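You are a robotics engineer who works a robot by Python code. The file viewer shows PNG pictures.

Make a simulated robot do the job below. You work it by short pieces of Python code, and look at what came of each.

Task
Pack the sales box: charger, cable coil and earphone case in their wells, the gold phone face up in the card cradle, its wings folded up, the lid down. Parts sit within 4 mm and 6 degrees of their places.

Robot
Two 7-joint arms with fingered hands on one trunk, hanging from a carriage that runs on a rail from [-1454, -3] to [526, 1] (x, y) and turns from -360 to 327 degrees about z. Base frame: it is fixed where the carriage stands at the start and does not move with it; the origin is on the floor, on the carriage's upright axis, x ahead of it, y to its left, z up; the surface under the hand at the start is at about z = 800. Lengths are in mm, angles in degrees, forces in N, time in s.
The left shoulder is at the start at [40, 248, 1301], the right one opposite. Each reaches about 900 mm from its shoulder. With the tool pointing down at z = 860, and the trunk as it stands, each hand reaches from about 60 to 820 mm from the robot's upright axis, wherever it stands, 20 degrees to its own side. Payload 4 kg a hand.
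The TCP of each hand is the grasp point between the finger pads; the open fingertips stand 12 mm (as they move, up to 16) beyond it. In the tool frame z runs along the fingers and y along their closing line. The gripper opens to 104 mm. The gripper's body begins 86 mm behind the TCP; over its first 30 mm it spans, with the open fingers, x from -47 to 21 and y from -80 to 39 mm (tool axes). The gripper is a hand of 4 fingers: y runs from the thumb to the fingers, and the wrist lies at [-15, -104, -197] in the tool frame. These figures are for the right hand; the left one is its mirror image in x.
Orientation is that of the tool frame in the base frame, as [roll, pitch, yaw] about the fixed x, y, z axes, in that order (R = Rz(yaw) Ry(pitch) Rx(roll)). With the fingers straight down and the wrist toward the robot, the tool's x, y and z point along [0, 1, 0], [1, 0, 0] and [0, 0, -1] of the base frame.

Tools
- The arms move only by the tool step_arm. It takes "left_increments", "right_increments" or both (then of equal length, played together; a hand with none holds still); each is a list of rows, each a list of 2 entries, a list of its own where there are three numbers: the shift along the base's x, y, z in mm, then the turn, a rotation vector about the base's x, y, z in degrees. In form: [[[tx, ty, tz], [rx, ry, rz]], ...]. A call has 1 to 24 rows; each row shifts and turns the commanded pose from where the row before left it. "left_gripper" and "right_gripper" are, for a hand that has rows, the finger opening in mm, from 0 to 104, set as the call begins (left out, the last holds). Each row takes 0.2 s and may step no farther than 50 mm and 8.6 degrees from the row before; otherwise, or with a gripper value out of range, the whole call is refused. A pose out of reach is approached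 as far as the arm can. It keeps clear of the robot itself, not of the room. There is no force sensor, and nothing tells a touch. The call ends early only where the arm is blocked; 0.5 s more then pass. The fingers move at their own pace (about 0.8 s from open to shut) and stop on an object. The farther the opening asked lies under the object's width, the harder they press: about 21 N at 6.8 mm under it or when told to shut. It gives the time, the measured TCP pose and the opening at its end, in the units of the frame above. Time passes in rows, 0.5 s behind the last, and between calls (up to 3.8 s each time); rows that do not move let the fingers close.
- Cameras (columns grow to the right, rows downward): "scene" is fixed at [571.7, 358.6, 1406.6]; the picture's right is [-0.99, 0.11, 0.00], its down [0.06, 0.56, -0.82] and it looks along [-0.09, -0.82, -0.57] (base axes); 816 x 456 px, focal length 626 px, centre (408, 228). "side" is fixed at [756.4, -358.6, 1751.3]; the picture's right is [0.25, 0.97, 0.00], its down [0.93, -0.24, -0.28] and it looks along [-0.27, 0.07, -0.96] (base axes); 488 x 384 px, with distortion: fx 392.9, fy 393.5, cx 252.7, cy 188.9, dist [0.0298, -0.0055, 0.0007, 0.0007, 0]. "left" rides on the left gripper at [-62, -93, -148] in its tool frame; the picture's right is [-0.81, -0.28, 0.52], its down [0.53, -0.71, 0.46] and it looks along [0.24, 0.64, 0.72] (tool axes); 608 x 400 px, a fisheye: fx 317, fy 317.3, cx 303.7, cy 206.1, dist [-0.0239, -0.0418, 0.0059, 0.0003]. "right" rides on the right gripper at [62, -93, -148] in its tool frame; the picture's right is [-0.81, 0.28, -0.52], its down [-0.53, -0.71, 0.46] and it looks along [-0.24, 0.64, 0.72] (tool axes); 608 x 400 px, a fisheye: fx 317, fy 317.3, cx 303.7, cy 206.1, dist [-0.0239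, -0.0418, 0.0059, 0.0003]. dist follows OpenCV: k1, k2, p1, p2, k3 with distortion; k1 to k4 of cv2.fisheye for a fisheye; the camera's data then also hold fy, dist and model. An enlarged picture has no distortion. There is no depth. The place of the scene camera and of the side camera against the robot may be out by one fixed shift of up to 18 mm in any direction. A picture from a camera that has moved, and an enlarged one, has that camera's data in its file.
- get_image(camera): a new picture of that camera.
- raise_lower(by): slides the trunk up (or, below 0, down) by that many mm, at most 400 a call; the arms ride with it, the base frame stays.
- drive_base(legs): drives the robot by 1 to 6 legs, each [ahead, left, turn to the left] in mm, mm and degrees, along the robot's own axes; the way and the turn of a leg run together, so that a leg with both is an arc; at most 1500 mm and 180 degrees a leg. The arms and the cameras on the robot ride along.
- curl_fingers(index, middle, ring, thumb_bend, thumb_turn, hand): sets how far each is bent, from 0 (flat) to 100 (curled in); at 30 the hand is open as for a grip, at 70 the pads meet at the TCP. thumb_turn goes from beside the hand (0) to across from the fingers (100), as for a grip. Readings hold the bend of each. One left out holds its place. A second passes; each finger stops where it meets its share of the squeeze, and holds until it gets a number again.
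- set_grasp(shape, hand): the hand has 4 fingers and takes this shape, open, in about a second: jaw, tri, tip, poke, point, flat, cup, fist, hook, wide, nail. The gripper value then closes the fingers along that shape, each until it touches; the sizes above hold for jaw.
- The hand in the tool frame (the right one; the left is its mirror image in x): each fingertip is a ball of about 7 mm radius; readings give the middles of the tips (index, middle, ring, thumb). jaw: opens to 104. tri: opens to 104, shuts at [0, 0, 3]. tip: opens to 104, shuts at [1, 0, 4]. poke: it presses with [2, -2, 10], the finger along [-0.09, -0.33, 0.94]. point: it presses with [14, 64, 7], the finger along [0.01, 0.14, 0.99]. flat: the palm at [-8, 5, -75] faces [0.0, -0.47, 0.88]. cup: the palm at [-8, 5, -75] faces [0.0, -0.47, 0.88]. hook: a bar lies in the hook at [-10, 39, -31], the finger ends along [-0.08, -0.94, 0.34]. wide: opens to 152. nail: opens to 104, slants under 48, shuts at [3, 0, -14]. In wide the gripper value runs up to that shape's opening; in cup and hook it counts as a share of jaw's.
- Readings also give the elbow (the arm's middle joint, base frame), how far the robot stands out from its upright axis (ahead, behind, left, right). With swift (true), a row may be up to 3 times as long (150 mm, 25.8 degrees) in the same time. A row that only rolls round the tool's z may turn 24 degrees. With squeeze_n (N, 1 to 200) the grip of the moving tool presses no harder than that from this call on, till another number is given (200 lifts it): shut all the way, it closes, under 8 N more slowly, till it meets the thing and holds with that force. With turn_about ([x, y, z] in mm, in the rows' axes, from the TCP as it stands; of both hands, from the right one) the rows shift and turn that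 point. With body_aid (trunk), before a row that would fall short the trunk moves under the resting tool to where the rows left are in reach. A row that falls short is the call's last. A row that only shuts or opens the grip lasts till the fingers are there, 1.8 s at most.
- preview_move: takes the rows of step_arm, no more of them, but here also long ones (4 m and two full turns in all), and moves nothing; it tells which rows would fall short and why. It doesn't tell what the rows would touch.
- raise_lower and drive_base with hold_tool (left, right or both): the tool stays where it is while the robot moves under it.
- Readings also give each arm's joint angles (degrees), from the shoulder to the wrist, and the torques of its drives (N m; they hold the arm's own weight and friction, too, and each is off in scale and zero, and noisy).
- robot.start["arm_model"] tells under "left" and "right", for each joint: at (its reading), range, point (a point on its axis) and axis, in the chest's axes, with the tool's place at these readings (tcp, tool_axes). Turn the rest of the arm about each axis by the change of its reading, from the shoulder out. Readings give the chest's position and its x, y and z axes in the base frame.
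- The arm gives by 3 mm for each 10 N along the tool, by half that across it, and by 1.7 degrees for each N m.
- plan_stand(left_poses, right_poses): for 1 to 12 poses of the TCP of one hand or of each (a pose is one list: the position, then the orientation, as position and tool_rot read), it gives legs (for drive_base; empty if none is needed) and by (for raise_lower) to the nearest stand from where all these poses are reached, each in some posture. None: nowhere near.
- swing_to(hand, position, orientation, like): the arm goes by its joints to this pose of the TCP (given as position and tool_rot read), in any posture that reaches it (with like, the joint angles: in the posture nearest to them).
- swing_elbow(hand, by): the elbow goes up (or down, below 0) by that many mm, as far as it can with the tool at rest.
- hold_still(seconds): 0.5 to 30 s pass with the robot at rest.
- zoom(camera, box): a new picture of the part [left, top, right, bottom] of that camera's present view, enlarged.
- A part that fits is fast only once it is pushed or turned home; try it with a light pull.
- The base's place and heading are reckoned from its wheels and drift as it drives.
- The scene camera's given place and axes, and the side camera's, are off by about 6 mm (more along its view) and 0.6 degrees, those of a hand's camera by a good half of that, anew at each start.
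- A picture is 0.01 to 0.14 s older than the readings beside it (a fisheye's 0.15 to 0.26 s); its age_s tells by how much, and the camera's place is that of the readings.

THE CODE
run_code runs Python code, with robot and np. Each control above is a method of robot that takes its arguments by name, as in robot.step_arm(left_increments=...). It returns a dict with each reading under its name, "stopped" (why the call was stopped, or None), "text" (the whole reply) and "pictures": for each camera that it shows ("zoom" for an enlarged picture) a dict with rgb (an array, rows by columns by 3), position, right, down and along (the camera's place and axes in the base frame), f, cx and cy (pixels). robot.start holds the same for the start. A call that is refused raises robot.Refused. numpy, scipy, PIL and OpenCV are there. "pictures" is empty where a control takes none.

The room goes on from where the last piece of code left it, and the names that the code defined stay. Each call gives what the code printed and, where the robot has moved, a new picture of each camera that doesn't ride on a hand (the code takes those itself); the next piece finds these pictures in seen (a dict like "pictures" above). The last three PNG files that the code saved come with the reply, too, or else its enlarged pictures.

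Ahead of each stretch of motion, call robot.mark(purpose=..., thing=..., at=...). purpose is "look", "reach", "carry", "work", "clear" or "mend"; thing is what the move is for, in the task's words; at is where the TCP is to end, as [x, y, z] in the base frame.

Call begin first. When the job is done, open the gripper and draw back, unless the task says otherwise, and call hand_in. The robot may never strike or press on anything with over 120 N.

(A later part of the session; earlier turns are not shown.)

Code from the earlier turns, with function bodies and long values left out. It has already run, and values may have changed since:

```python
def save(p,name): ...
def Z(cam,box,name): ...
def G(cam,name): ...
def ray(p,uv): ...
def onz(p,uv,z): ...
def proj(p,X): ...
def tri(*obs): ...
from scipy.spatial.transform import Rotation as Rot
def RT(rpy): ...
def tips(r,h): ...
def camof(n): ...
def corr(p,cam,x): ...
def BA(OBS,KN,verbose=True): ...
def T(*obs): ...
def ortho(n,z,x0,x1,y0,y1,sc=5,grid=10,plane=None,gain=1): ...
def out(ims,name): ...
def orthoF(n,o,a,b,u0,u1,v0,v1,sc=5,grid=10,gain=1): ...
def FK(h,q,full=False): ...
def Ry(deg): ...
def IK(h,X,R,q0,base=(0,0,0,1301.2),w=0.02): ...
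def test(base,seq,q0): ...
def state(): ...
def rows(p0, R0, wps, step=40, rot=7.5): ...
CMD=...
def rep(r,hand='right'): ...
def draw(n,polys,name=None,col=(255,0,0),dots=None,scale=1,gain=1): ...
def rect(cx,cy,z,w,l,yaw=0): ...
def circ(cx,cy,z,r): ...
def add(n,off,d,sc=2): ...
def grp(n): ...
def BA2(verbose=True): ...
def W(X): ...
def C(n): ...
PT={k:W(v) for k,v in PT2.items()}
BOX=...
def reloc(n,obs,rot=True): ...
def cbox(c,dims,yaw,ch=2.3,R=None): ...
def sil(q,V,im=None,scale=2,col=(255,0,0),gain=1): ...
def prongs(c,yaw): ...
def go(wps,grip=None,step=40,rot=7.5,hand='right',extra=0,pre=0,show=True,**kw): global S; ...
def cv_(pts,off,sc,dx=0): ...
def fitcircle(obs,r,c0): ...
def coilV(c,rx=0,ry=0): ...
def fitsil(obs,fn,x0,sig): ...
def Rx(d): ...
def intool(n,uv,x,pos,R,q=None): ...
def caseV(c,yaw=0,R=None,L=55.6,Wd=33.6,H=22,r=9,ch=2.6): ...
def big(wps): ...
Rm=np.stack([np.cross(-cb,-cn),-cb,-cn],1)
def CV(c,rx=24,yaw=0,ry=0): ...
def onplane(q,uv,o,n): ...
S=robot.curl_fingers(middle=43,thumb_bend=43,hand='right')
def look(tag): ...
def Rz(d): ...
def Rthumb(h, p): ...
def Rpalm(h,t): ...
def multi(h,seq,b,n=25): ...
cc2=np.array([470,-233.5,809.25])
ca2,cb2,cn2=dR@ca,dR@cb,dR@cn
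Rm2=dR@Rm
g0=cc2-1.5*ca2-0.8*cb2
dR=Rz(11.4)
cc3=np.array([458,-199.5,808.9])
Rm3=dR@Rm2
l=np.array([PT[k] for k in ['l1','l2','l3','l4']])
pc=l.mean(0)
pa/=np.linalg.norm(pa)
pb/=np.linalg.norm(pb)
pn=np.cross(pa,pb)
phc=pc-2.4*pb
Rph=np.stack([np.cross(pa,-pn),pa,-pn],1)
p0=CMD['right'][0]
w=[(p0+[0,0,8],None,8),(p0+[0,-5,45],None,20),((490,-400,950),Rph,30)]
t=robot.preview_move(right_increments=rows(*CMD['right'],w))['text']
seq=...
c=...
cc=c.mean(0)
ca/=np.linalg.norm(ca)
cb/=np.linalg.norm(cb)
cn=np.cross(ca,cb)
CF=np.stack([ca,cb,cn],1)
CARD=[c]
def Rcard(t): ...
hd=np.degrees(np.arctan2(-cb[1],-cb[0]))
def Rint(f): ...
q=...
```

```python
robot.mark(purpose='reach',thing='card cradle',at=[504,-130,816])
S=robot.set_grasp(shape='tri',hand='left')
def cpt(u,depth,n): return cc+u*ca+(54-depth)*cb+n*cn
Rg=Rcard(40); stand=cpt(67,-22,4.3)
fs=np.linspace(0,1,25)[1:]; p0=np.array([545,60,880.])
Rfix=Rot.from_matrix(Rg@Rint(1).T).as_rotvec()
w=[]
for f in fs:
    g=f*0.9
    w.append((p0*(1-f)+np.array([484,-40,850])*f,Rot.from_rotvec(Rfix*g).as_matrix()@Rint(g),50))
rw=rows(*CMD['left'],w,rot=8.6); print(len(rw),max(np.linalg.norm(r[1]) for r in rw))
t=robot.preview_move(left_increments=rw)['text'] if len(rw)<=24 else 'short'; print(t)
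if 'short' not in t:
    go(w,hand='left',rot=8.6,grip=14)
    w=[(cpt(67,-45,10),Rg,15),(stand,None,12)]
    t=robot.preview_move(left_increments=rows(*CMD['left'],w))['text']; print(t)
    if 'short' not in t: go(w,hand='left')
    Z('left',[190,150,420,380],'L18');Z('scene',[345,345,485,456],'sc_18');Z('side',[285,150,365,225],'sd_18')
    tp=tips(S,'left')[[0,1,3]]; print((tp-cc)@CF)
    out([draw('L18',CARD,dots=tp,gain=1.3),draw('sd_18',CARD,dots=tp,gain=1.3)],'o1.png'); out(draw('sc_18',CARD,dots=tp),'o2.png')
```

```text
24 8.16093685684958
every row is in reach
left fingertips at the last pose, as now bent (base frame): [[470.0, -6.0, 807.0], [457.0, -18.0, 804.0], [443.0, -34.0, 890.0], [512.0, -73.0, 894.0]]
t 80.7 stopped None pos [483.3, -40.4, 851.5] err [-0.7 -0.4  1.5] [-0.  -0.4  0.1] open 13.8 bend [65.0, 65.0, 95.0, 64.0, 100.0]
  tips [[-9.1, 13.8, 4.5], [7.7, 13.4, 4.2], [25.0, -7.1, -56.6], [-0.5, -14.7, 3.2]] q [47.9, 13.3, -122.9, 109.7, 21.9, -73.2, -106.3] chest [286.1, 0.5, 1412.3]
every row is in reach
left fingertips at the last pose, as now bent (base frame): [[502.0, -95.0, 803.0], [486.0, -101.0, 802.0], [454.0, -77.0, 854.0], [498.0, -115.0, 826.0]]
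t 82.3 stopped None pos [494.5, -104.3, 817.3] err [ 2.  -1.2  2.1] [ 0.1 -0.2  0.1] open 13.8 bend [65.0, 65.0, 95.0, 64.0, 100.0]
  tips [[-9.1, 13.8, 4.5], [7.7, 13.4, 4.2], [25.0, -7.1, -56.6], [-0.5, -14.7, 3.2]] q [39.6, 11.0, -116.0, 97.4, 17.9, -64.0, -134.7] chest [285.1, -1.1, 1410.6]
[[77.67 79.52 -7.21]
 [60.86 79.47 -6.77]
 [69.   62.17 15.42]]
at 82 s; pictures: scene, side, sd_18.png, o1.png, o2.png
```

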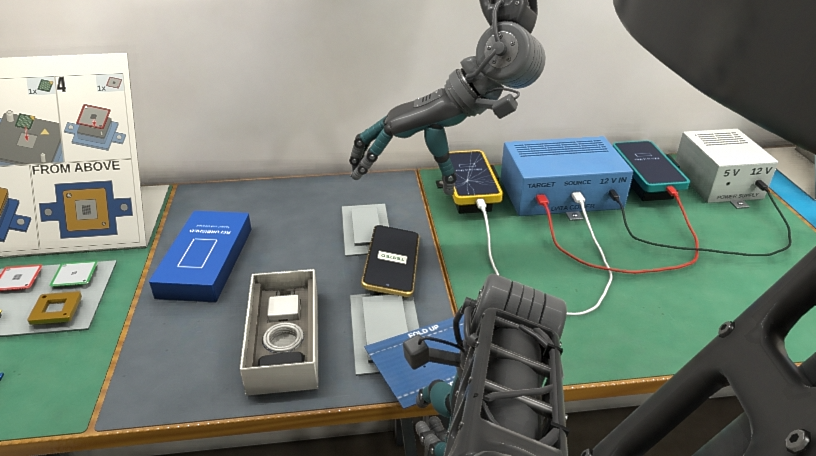

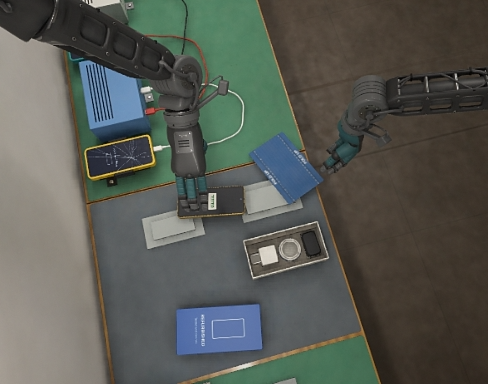

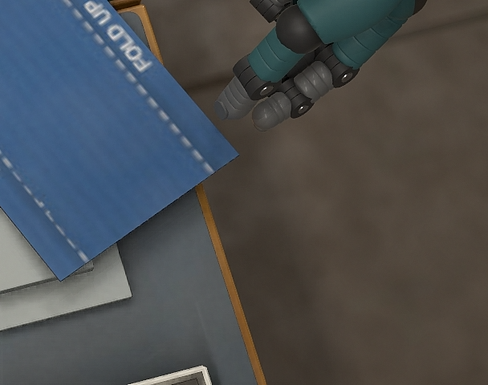

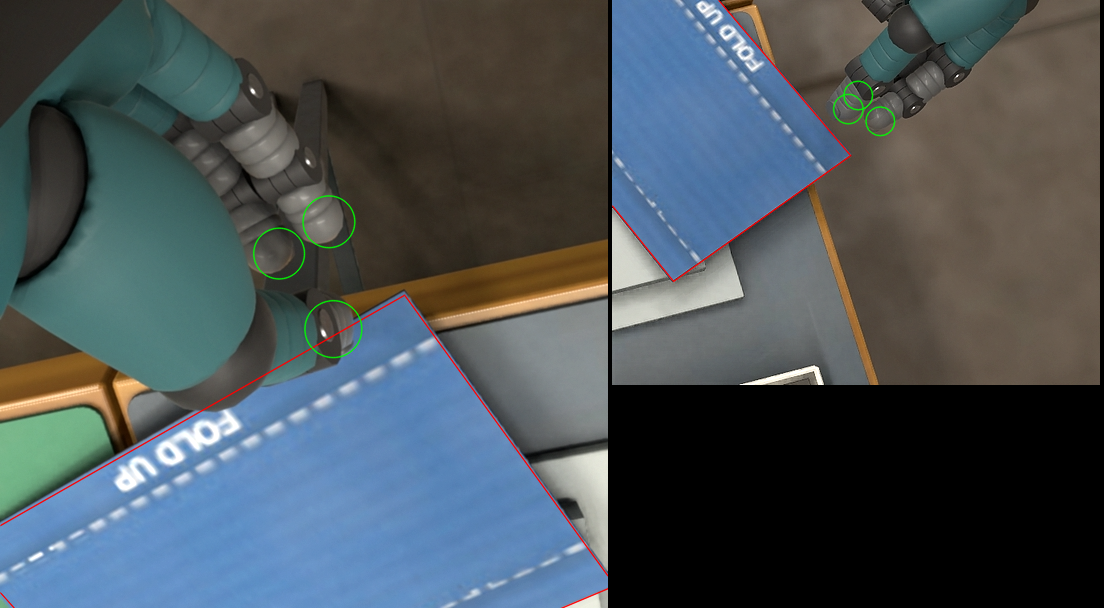

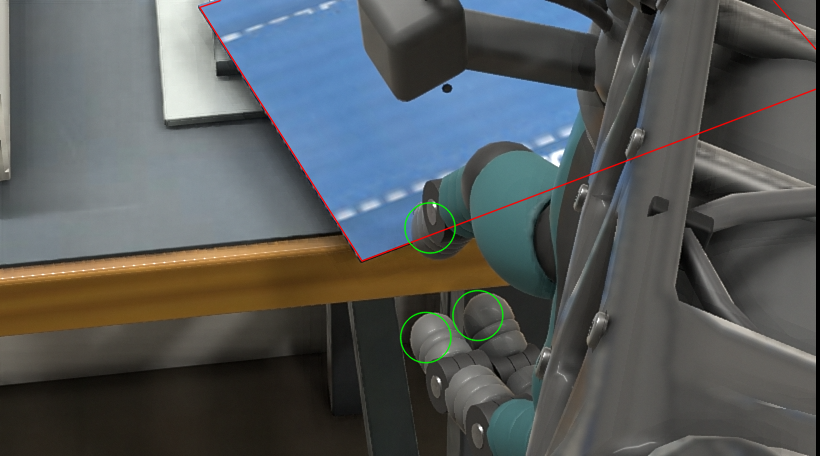

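```python
for o in [(('sd_18',(265,118)),('sc_18',(431,333))),(('sd_18',(265,118)),('sc_18',(431,333)),('L18',(322,222))),(('sc_18',(482,312)),('L18',(272,252))),(('sd_18',(230,106)),('sc_18',(432,226)))]:
    X,e=T(*o); print(X,e,(X-cc)@CF)
print((CMD['left'][0]+np.array(S['left_fingertips'])@CMD['left'][1].T-cc)@CF)
```

```text
[500.4 -96.9 804.7] [0.0, 0.0] [75.75 79.25 -6.79]
[500.4 -96.5 804.3] [0.3, 0.5, 0.7] [75.87 79.64 -7.19]
[485.6 -99.6 808. ] [0.0, 0.0] [61.28 82.   -2.3 ]
[ 496.9 -117.   825.4] [0.7, 0.7] [66.73 61.11 14.04]
[[ 76.1   81.42  -9.16]
 [ 59.3   81.4   -8.66]
 [ 42.   114.79  46.12]
 [ 67.5   64.1   13.5 ]]
at 82 s; pictures: none, as the robot has not moved
```

```python
pg=stand-26.5*cb-2.7*cn
go([(stand-10*cb-2.7*cn,None,11),(pg,None,6)],hand='left')
def lookL(tag,CARD=CARD):
    Z('left',[190,150,420,380],'L'+tag);Z('scene',[345,320,485,440],'sc_'+tag);Z('side',[265,140,345,215],'sd_'+tag)
    tp=tips(S,'left')[[0,1,3]]; print((tp-cc)@CF)
    out([draw('L'+tag,CARD,gain=1.3),draw('sd_'+tag,CARD,gain=1.3)],'o1.png'); out(draw('sc_'+tag,CARD),'o2.png')
lookL('19')
```

```text
t 83.5 stopped None pos [503.9, -127.1, 814.2] err [1.5 0.7 0.8] [ 0.2 -0.1  0.1] open 13.8 bend [65.0, 65.0, 95.0, 64.0, 100.0]
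  tips [[-9.1, 13.8, 4.5], [7.7, 13.4, 4.2], [25.0, -7.1, -56.6], [-0.5, -14.7, 3.2]] q [39.5, 7.0, -114.8, 92.8, 20.2, -63.4, -136.1] chest [285.1, -1.1, 1410.6]
[[ 77.83  55.01 -11.17]
 [ 61.03  54.96 -10.7 ]
 [ 69.21  37.62  11.45]]
at 83 s; pictures: scene, side, sd_19.png, o1.png, o2.png
```

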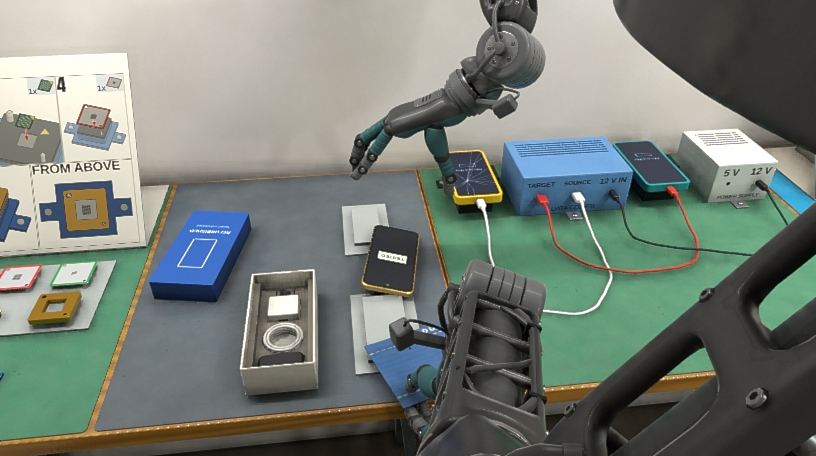

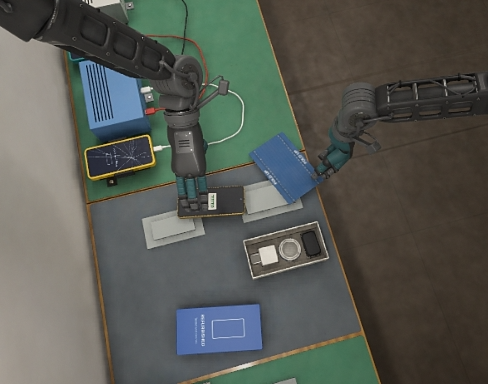

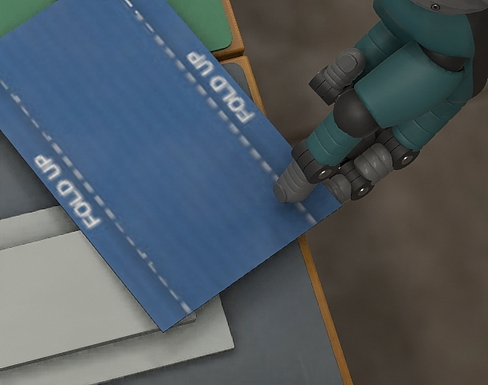

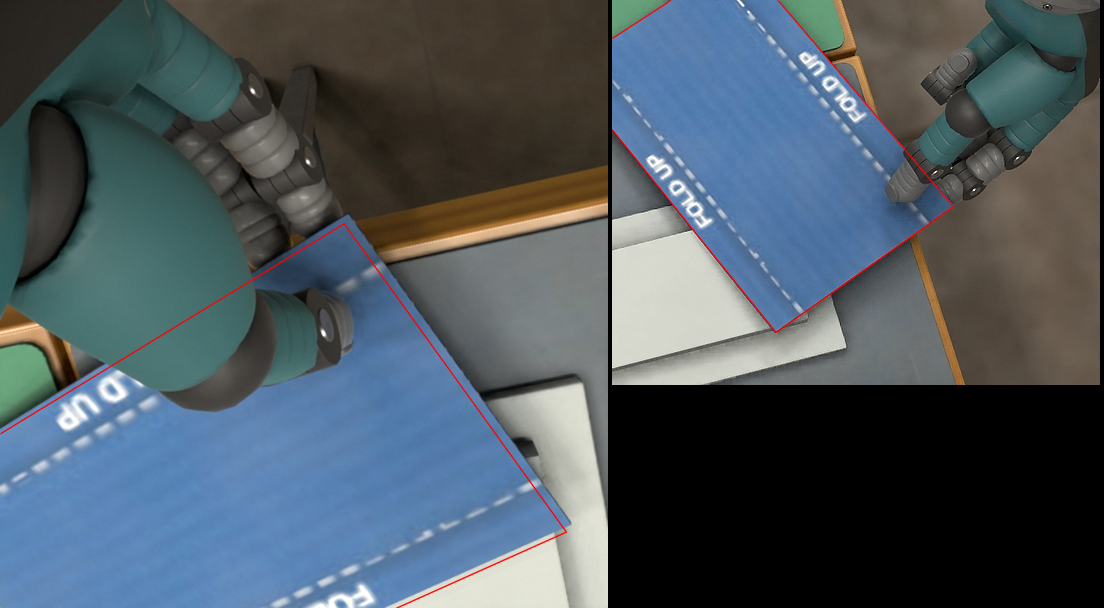

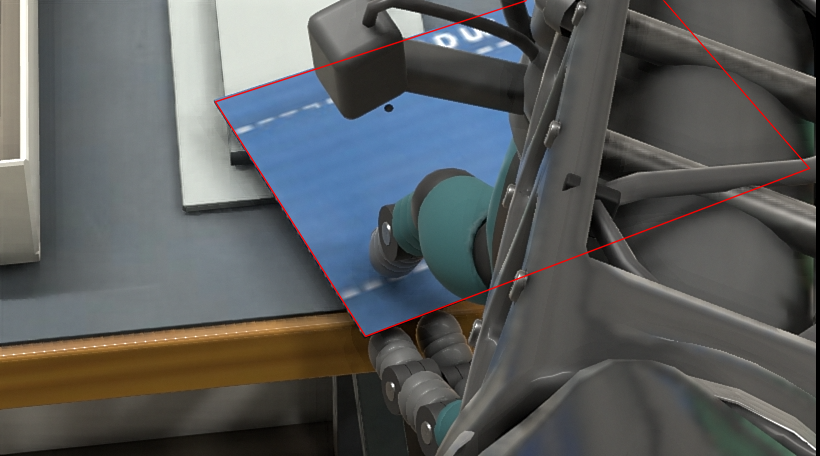

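```python
go([(pg-1.5*cb+0.5*cn,None,1)],hand='left',grip=0,squeeze_n=5,extra=3)
lookL('20')
```

```text
t 85.3 stopped None pos [504.8, -128.6, 814.9] err [1.9 0.6 0.9] [ 0.2 -0.1  0.1] open 6.1 bend [70.0, 65.0, 100.0, 67.0, 100.0]
  tips [[-8.4, 6.8, 3.6], [9.1, 14.3, 3.5], [24.6, -5.6, -63.4], [0.2, -8.7, 1.9]] q [39.6, 7.0, -114.8, 92.8, 20.5, -63.4, -136.2] chest [285.0, -0.8, 1410.6]
[[ 77.46  49.43  -4.62]
 [ 59.97  54.32 -10.32]
 [ 68.85  40.73   8.31]]
at 85 s; pictures: scene, side, sd_20.png, o1.png, o2.png
```

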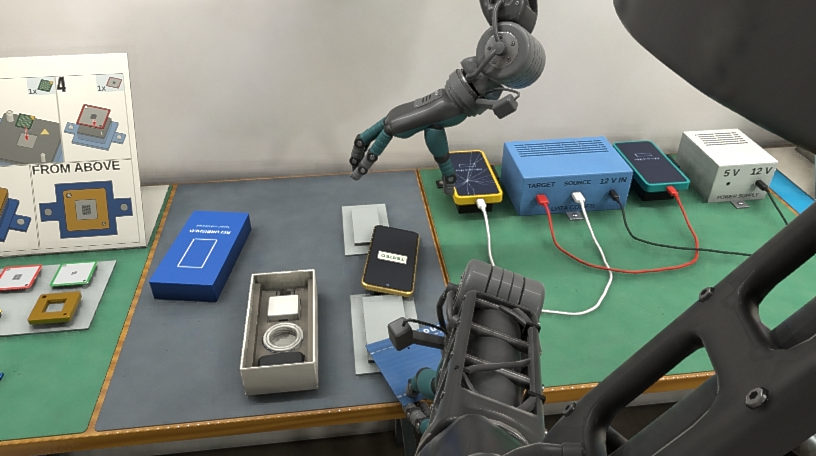

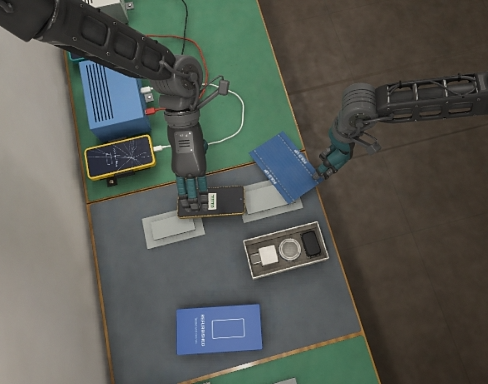

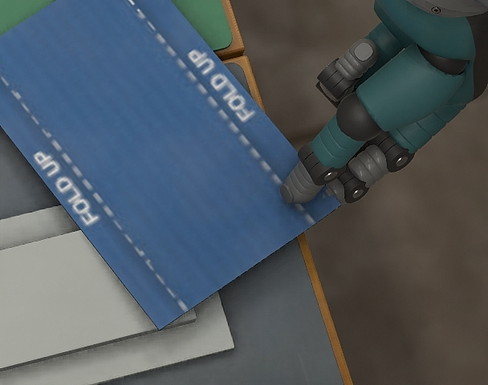

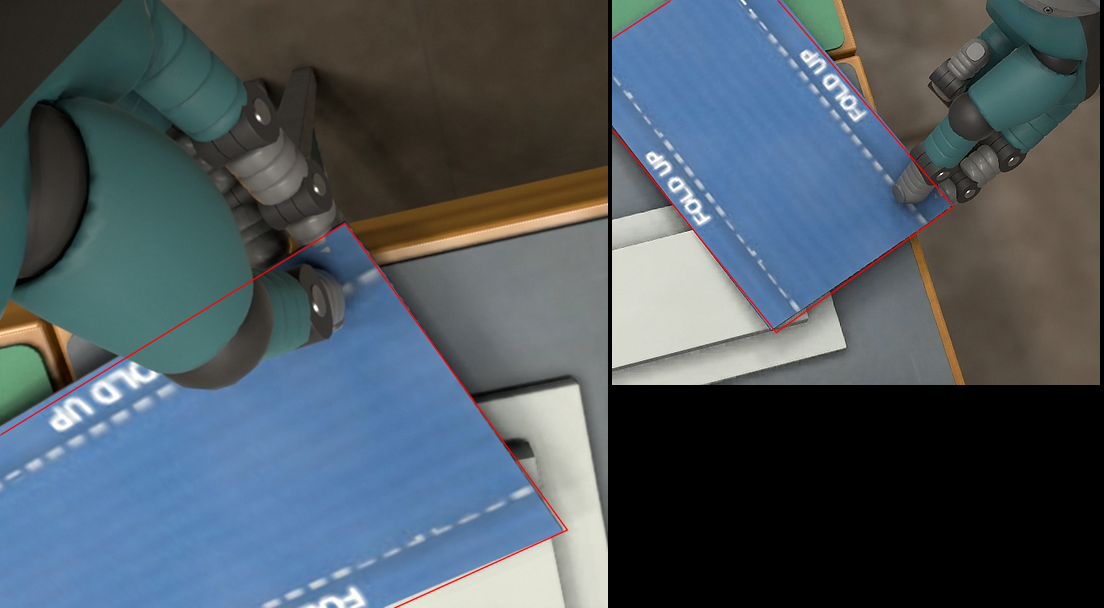

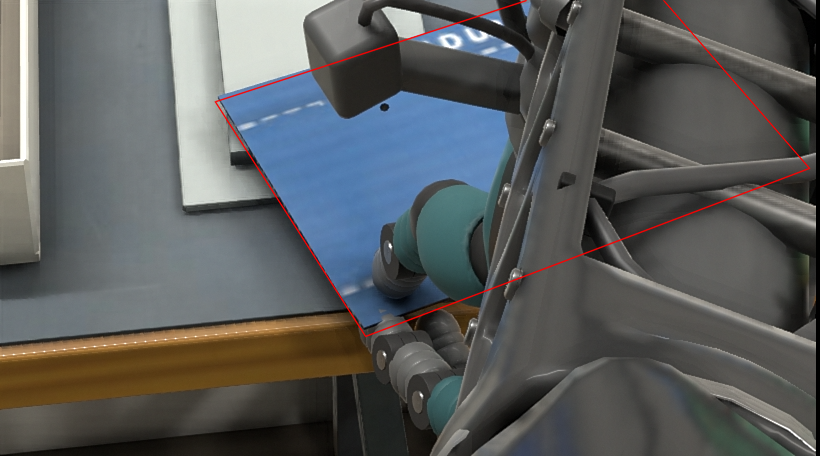

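```python
p1=CMD['left'][0]
w=[(p1+7*cn,Rcard(36),3.5),(p1+14*cn,Rcard(3),5)]
t=robot.preview_move(left_increments=rows(*CMD['left'],w,rot=5.5))['text']; print(t)
if 'short' not in t:
    go(w,hand='left',rot=5.5); lookL('21')
```

```text
every row is in reach
left fingertips at the last pose, as now bent (base frame): [[514.0, -130.0, 824.0], [498.0, -136.0, 814.0], [457.0, -81.0, 834.0], [504.0, -132.0, 838.0]]
t 87.5 stopped None pos [503.2, -129.9, 828.1] err [ 1.5 -0.8  0.2] [-0.1  0.2  0.1] open 3.4 bend [70.0, 68.0, 99.0, 68.0, 100.0]
  tips [[-7.8, 5.2, 3.5], [9.3, 9.4, 3.3], [24.5, -5.8, -60.9], [-0.4, -8.2, 1.9]] q [23.8, 21.8, -107.4, 89.2, -41.7, -29.6, -106.8] chest [285.2, -1.3, 1410.6]
[[75.87 43.5  10.77]
 [58.75 43.89  6.64]
 [68.51 44.4  24.26]]
at 87 s; pictures: scene, side, sd_21.png, o1.png, o2.png
```

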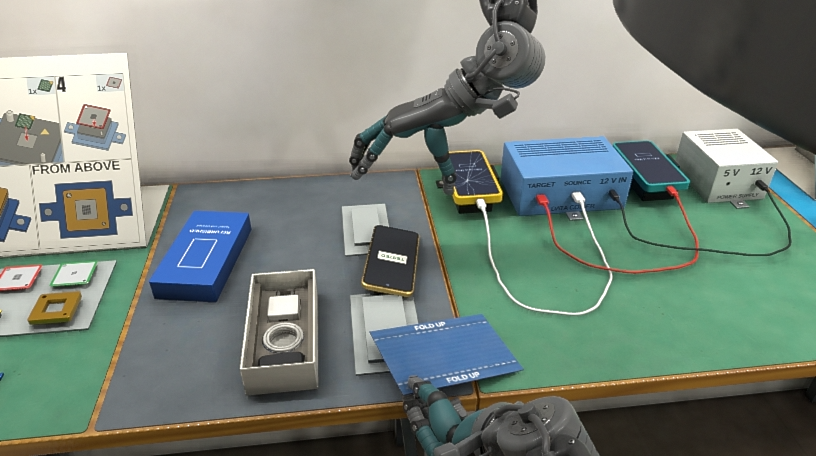

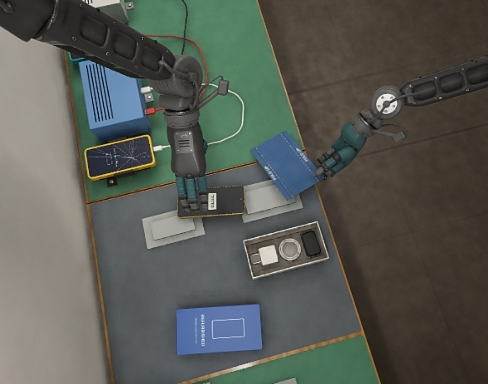

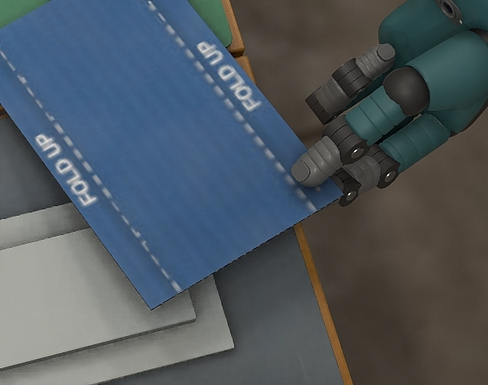

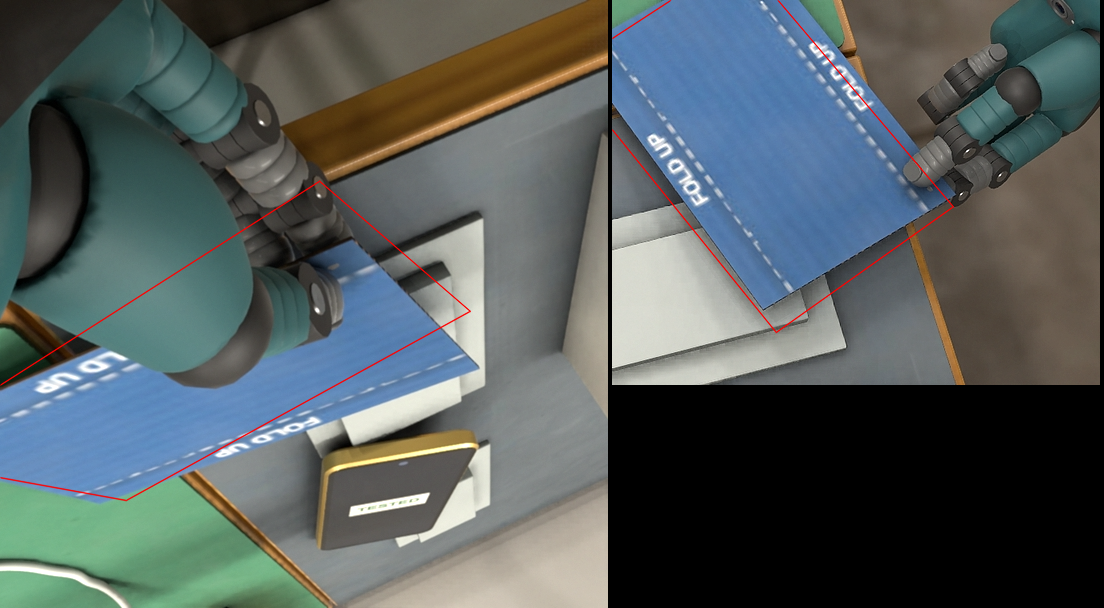

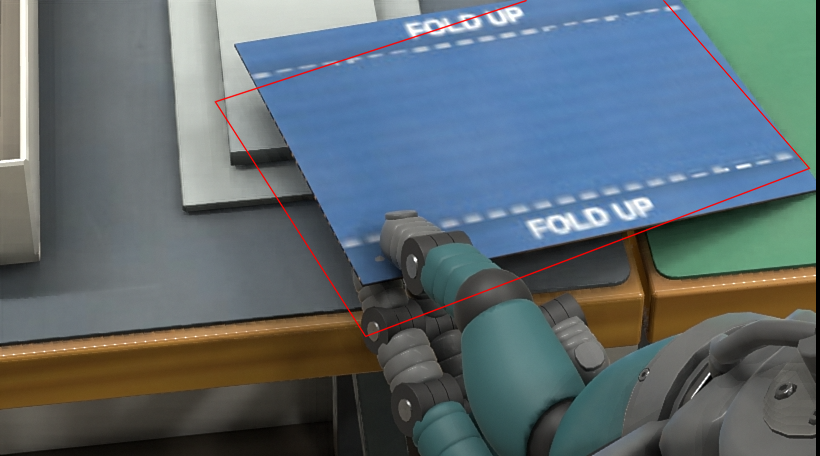

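```python
Z('scene',[355,300,535,410],'sc_22');Z('side',[240,122,335,210],'sd_22')
out([draw('sc_22',[]),draw('sd_22',[],gain=1.3)],'o1.png')
```

```text
at 87 s; pictures: sc_22.png, sd_22.png, o1.png
```

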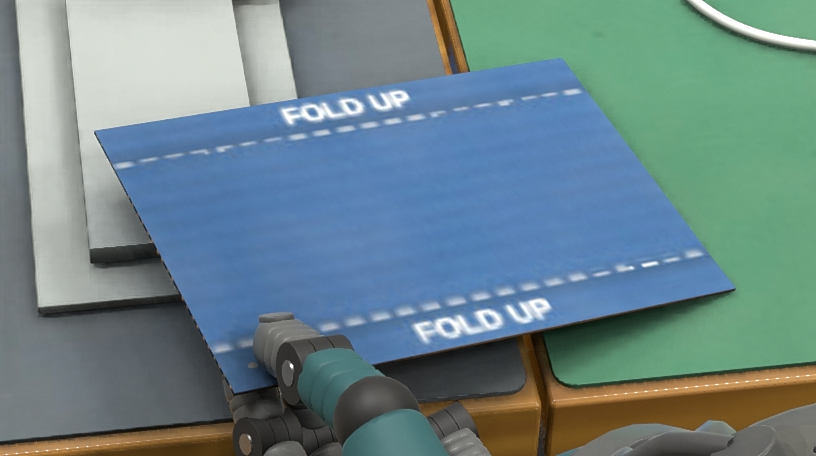

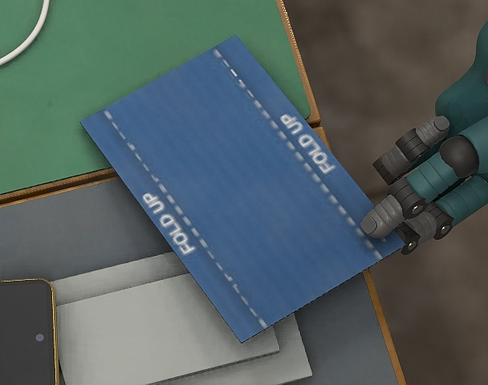

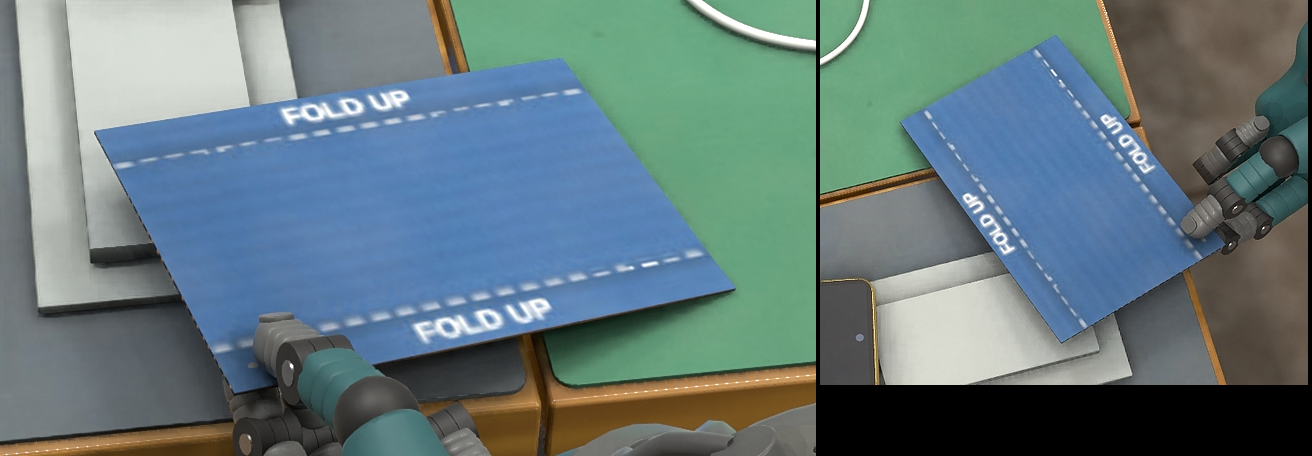

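```python
def cardframe(c):
    o=c.mean(0); a=c[0]+c[3]-c[1]-c[2]; a/=np.linalg.norm(a); b=c[2]+c[3]-c[0]-c[1]; b-=a*(b@a); b/=np.linalg.norm(b); return o,np.stack([a,b,np.cross(a,b)],1)
c=np.array([T(('sc_22',a),('sd_22',b))[0] for a,b in [((95,132),(241,343)),((564,58),(80,122)),((735,289),(236,35)),((234,394),(405,244))]]); print(c)
o,F=cardframe(c); print(o,F.T,np.degrees(np.arctan2(F[1,0],F[0,0])))
print('rel rot',np.degrees(Rot.from_matrix(CF.T@F).as_rotvec()))
print('tips in card',(tips(S,'left')[[0,1,3]]-o)@F)
```

```text
[[ 548.8 -223.3  836.1]
 [ 389.4 -272.4  803.2]
 [ 358.7 -168.8  800.2]
 [ 517.4 -119.9  833.5]]
[ 453.57 -196.1   818.25] [[ 0.94  0.29  0.2 ]
 [-0.29  0.96 -0.03]
 [-0.19 -0.03  0.98]] 17.122977957059412
rel rot [-0.2  -6.82 -4.48]
tips in card [[ 74.87  46.12  -8.39]
 [ 57.41  45.17 -10.46]
 [ 69.12  46.46   5.88]]
at 87 s; pictures: none, as the robot has not moved
```

```python
S=robot.curl_fingers(middle=71.5,hand='left'); rep(S,'left')
Z('scene',[355,300,535,410],'sc_22');Z('side',[240,122,335,210],'sd_22')
out([draw('sc_22',[c]),draw('sd_22',[c],gain=1.3)],'o1.png')
```

```text
t 88.4 stopped None pos [503.3, -129.6, 828.0] err [ 1.6 -0.5  0.1] [-0.1  0.1  0.2] open 0.0 bend [70.0, 70.0, 99.0, 68.0, 100.0]
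  tips [[-7.8, 5.2, 3.5], [11.2, 6.5, 3.2], [24.5, -5.8, -60.9], [-0.4, -8.2, 1.9]] q [23.9, 21.8, -107.4, 89.2, -41.7, -29.6, -106.8] chest [285.1, -1.2, 1410.6]
at 88 s; pictures: scene, side, sc_22.png, sd_22.png, o1.png
```

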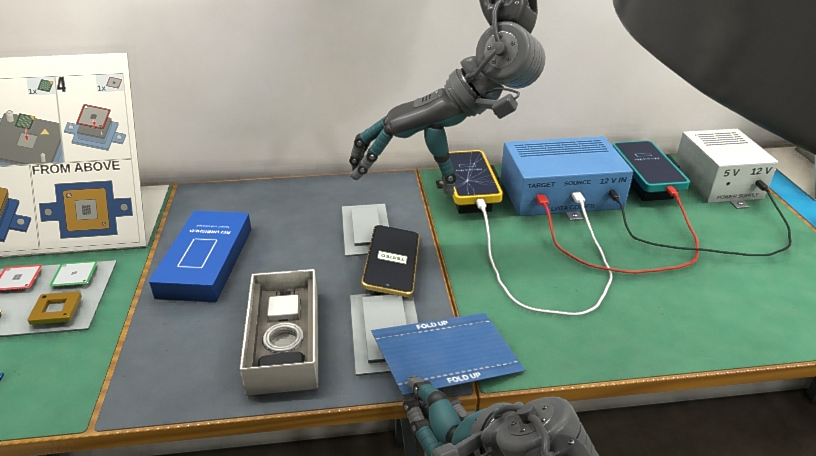

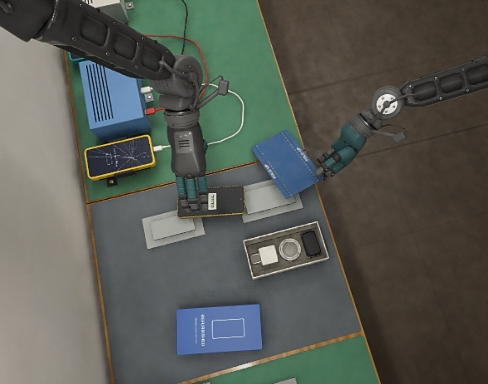

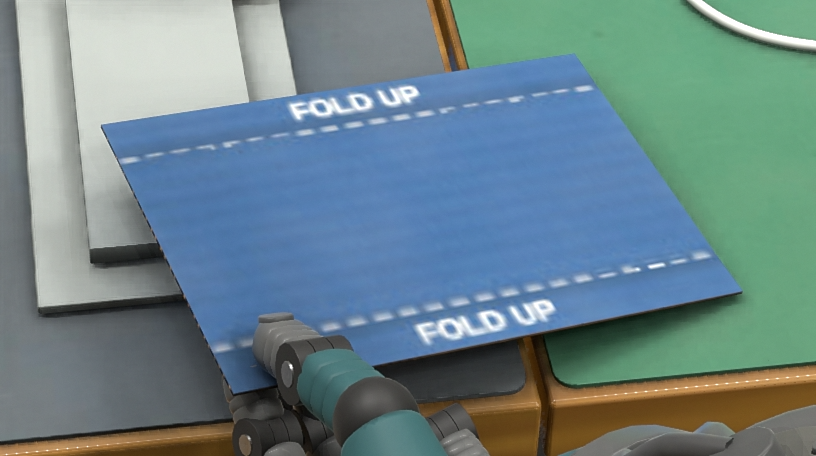

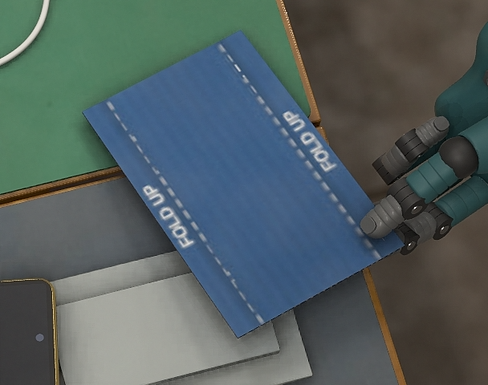

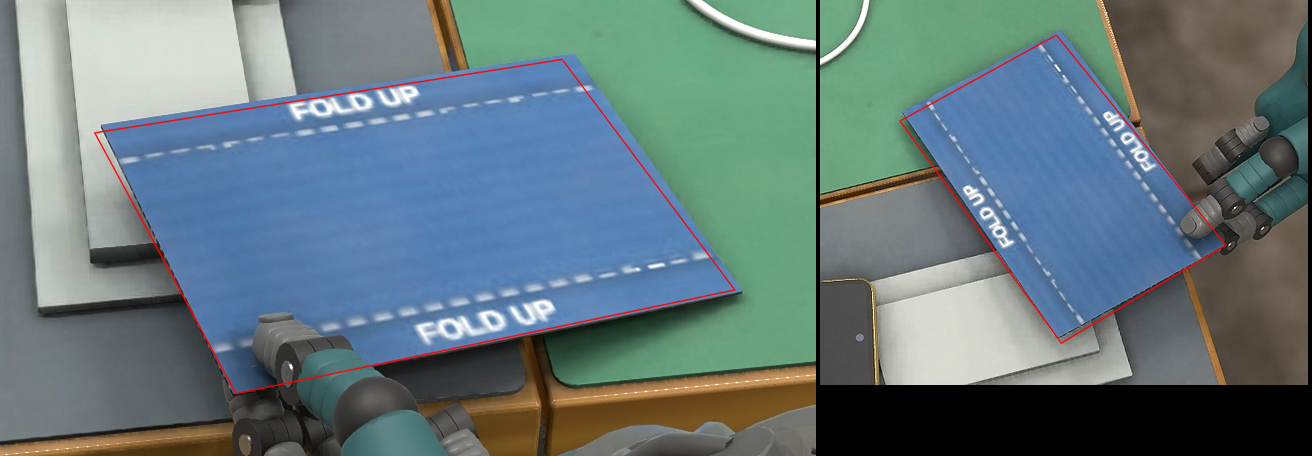

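```python
c=np.array([T(('sc_22',a),('sd_22',b))[0] for a,b in [((102,126),(237,337)),((576,54),(82,112)),((742,292),(240,30)),((232,394),(405,246))]]); print(c)
o,F=cardframe(c); print(o,F.T,np.degrees(np.arctan2(F[1,0],F[0,0])))
print('tips in card',(tips(S,'left')[[0,1,3]]-o)@F)
```

```text
[[ 545.9 -224.6  837.4]
 [ 385.7 -270.   807. ]
 [ 357.2 -166.   802. ]
 [ 518.2 -120.2  833.1]]
[ 451.75 -195.2   819.88] [[ 0.95  0.27  0.18]
 [-0.27  0.96 -0.04]
 [-0.19 -0.01  0.98]] 15.851112985343777
tips in card [[75.34 46.87 -8.28]
 [56.37 45.27 -7.59]
 [69.35 46.76  5.9 ]]
at 88 s; pictures: none, as the robot has not moved
```

```python
Z('side',[238,212,338,290],'sd_23');Z('scene',[190,255,370,400],'sc_23')
out([draw('sc_23',BOX[:1]),draw('sd_23',BOX[:1])],'o2.png')
pL,RL=CMD['left']
Rrel=RL.T@F; prel=RL.T@(o-pL)     # card in the hand
def handfor(cen,hd,tilt=0):
    Fw=Rot.from_euler('y',tilt,degrees=True).as_matrix()@Rz(hd); R=Fw@Rrel.T; return np.array(cen)-R@prel,R
X0,R0=handfor([0,0,0],16); X1,R1=handfor([655,-258.5,872],90)
w=[(pL+[0,0,14],R0,7),(pL+[2,0,45],Rz(4)@R0,15),(pL*0.5+X1*0.5+[0,8,35],Rz(39)@R0,18),(X1+[0,0,6],R1,18),(X1,R1,6)]
print(X1); rw=rows(*CMD['left'],w,rot=6.5); print(len(rw))
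t=robot.preview_move(left_increments=rw)['text']; print(t)
```

```text
[ 604.94 -192.    870.16]
18
left hand would fall short: row 16, 17, 18 (row 16: the arm would meet the robot's body; short by 9.0 mm and 5.0 degrees; the last pose is in reach with the trunk moved by -150.0 mm; with body_aid the robot looks for a place from which the rows are in reach)
left fingertips at the last pose, as now bent (base frame): [[610.0, -184.0, 866.0], [611.0, -204.0, 866.0], [550.0, -223.0, 885.0], [610.0, -192.0, 879.0]]
at 88 s; pictures: scene, side, sd_23.png, sc_23.png, o2.png
```

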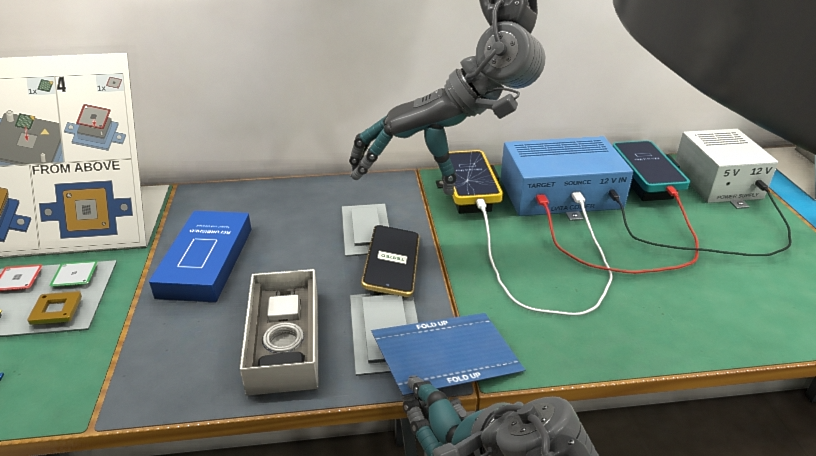

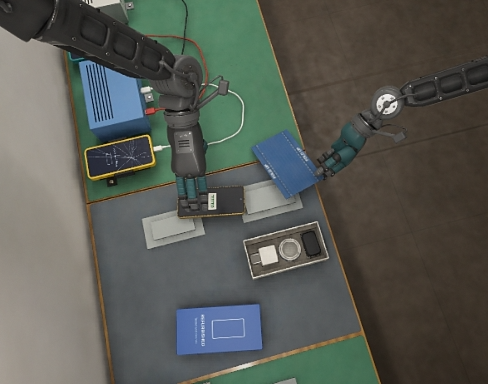

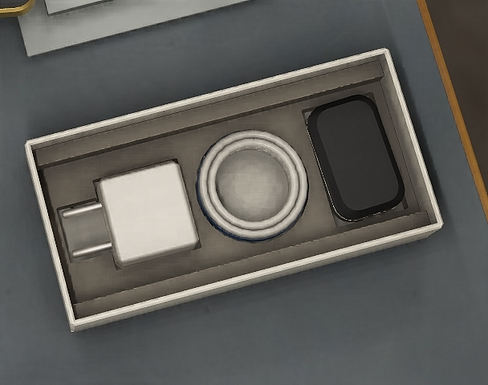

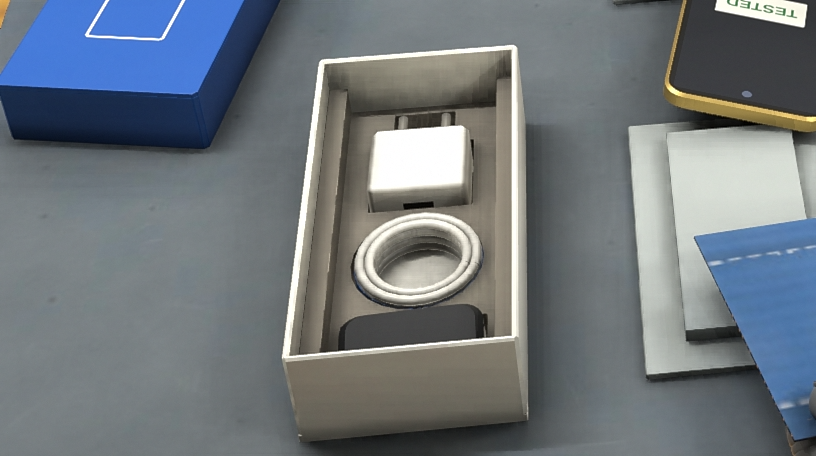

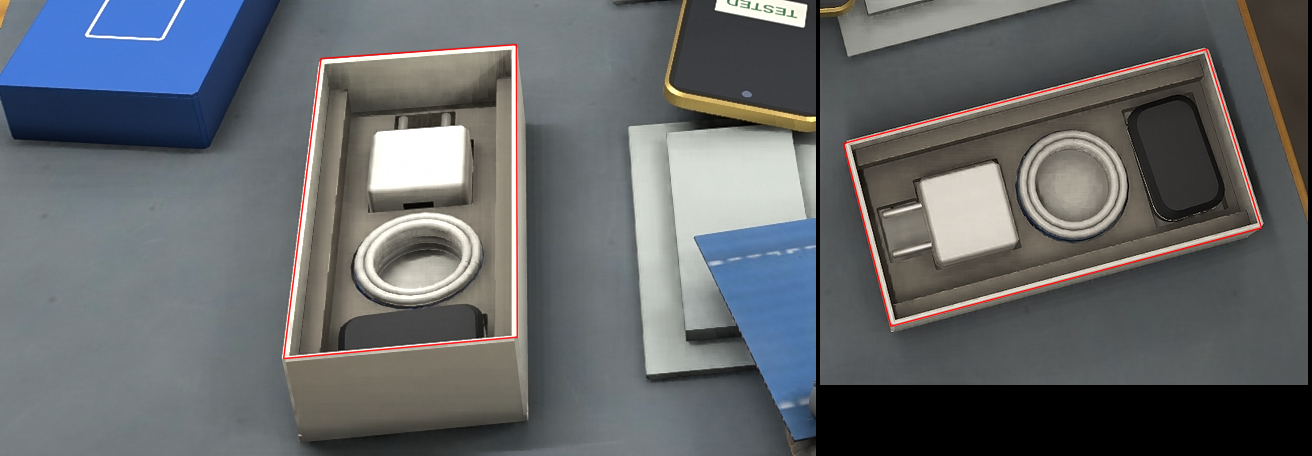

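```python
def pose6(X,R): return list(map(float,X))+list(map(float,Rot.from_matrix(R).as_euler('xyz',degrees=True)))
X2,R2=handfor([655,-258.5,848],90,4)
print(robot.plan_stand(left_poses=[pose6(*w[1][:2]),pose6(X1,R1),pose6(X2,R2)],right_poses=[pose6(*CMD['right']),pose6(phc,Rph),pose6([660,-259,850],Ry(0)),pose6([787,-444,825],Ry(-11))])['text'])
for b in [(286,0,0,1411),(286,0,0,1260),(286,0,-15,1411),(286,0,-25,1411),(286,0,-35,1411),(286,0,-25,1350)]:
    q=np.array(S['left_joint angles']); print(b)
    for X,R in [x[:2] for x in w[1:]]+[(X2,R2)]:
        q,e,el=IK('left',X,R,q,b)
    Rb=Rz(b[2]); print('  L',q.round(0),round(e,1),(Rb.T@(el-[286,0,b[3]])).round(0))
    q=np.array(S['right_joint angles'])
    for X,R in [CMD['right'],(phc,Rph),([660,-259,850],Ry(0)),([787,-444,825],Ry(-11))]:
        q,e,el=IK('right',X,R,q,b); print('  R',q.round(0),round(e,1))
```

```text
legs: [[0.0, 0.0, -30.0]]
by: -100.0
(286, 0, 0, 1411)
  L [ 12. -20. -88.  51. -35. -74. -72.] 0.0 [ 103.  108. -287.]
  R [ -7.  99. -78. 134. -52. -58. 142.] 0.0
  R [-13.  76. -70. 109. -55. -52. 140.] 0.0
  R [ 18.  61. -73. 112.  -6. -49.  86.] 0.0
  R [ 31.  60. -73.  79.  18. -27.  74.] 0.0
(286, 0, 0, 1260)
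  L [  9. -15. -81.  83. -37. -92. -93.] 0.0 [  93.  135. -301.]
  R [  30.  131. -105.  144.  -82.  -31.  169.] 48.0
  R [  20.  102. -101.  137.  -49.  -53.  137.] 0.0
  R [ 43.  77. -86. 135.  12. -59.  83.] 0.0
  R [ 47.  78. -80. 103.  34. -38.  66.] 0.0
(286, 0, -15, 1411)
  L [ 15. -12. -84.  60. -30. -82. -67.] 0.0 [ 125.  152. -300.]
  R [ -5.  91. -61. 132. -36. -42. 117.] 0.0
  R [ -7.  68. -60. 107. -46. -35. 116.] 0.0
  R [ 26.  46. -74. 103.   4. -47.  65.] 0.0
  R [ 41.  40. -74.  65.  31. -28.  46.] 0.0
(286, 0, -25, 1411)
  L [ 12.  -7. -75.  66. -34. -85. -66.] 0.0 [ 113.  182. -311.]
  R [  9.  81. -65. 128. -19. -35.  92.] 0.0
  R [  4.  62. -63. 104. -34. -28.  97.] 0.0
  R [ 32.  36. -78.  96.  10. -46.  55.] 0.0
  R [ 45.  24. -74.  51.  40. -27.  30.] 0.0
(286, 0, -35, 1411)
  L [  5.  -3. -63.  72. -41. -87. -68.] 0.0 [  81.  203. -320.]
  R [ 29.  71. -78. 123.  -3. -33.  73.] 0.0
  R [ 17.  54. -72.  99. -20. -24.  80.] 0.0
  R [ 38.  26. -84.  88.  15. -44.  47.] 0.0
  R [ 49.   3. -70.  27.  54. -24.   3.] 0.0
(286, 0, -25, 1350)
  L [  5.  -6. -67.  80. -43. -89. -79.] 0.0 [  78.  186. -318.]
  R [  4.  89. -54. 137. -10. -36.  89.] 0.0
  R [  0.  69. -57. 116. -23. -31.  89.] 0.0
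  R [ 30.  39. -70. 106.  14. -54.  48.] 0.0
  R [ 43.  30. -65.  66.  37. -38.  29.] 0.0
at 88 s; pictures: scene, side
```

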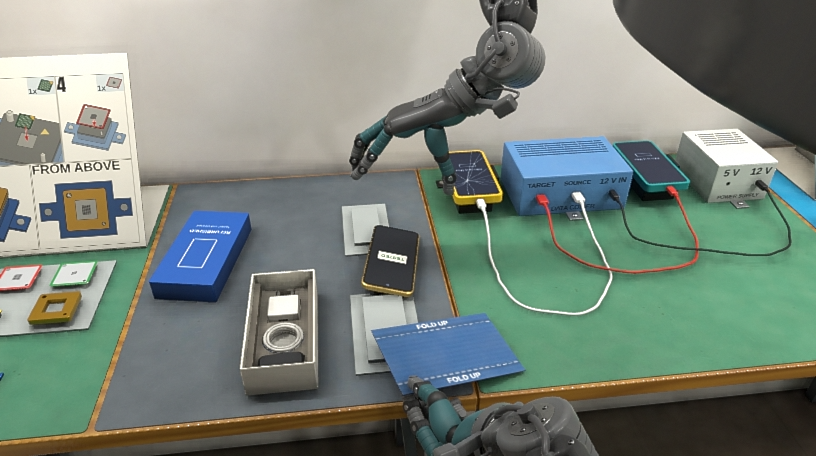

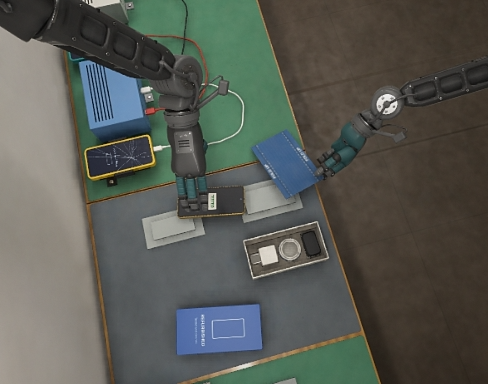

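```python
robot.mark(purpose='carry',thing='card cradle',at=[605,-192,848])
go(w[:2],hand='left',rot=6.5)
S=robot.drive_base(legs=[[0,0,-22]],hold_tool='both'); rep(S,'left'); rep(S); print(S['robot x, y, heading'])
Z('scene',[345,250,555,400],'sc_24');Z('side',[235,110,345,215],'sd_24')
pred=(np.array([[84.7,-54,0],[-84.7,-54,0],[-84.7,54,0],[84.7,54,0]])@Rrel.T+prel)@CMD['left'][1].T+CMD['left'][0]
out([draw('sc_24',[pred]),draw('sd_24',[pred],gain=1.3)],'o1.png')
```

```text
t 89.8 stopped None pos [507.3, -130.8, 873.9] err [ 3.6 -1.7  1. ] [ 0.2  0.3 -0.3] open 0.0 bend [70.0, 70.0, 99.0, 68.0, 100.0]
  tips [[-7.8, 5.2, 3.5], [11.2, 6.5, 3.2], [24.5, -5.8, -60.9], [-0.4, -8.2, 1.9]] q [31.8, 23.8, -110.9, 101.5, -21.4, -35.0, -110.2] chest [285.2, -1.2, 1410.6]
t 93.7 stopped None pos [505.4, -132.2, 873.2] err [ 1.7 -3.1  0.3] [ 0.2  0.2 -0.2] open 0.0 bend [70.0, 70.0, 99.0, 68.0, 100.0]
  tips [[-7.8, 5.2, 3.5], [11.2, 6.5, 3.2], [24.5, -5.8, -60.9], [-0.4, -8.2, 1.9]] q [20.4, 34.1, -101.8, 106.9, -36.2, -46.0, -95.7] chest [285.2, -0.8, 1410.6]
t 93.7 stopped None pos [485.1, -399.2, 948.7] err [-4.9  0.8 -1.3] [-0.2  0.1 -0.4] open 114.4 bend [25.0, 27.0, 26.0, 10.0, 98.0]
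  tips [[5.8, 64.0, -0.1], [-10.9, 65.1, 1.5], [-29.0, 65.6, -3.1], [0.1, -65.3, -1.7]] q [-2.7, 83.4, -55.9, 129.3, -24.0, -36.5, 98.5] chest [285.2, -0.8, 1410.6]
[286.1, -1.0, -22.5]
at 94 s; pictures: scene, side, sc_24.png, sd_24.png, o1.png
```

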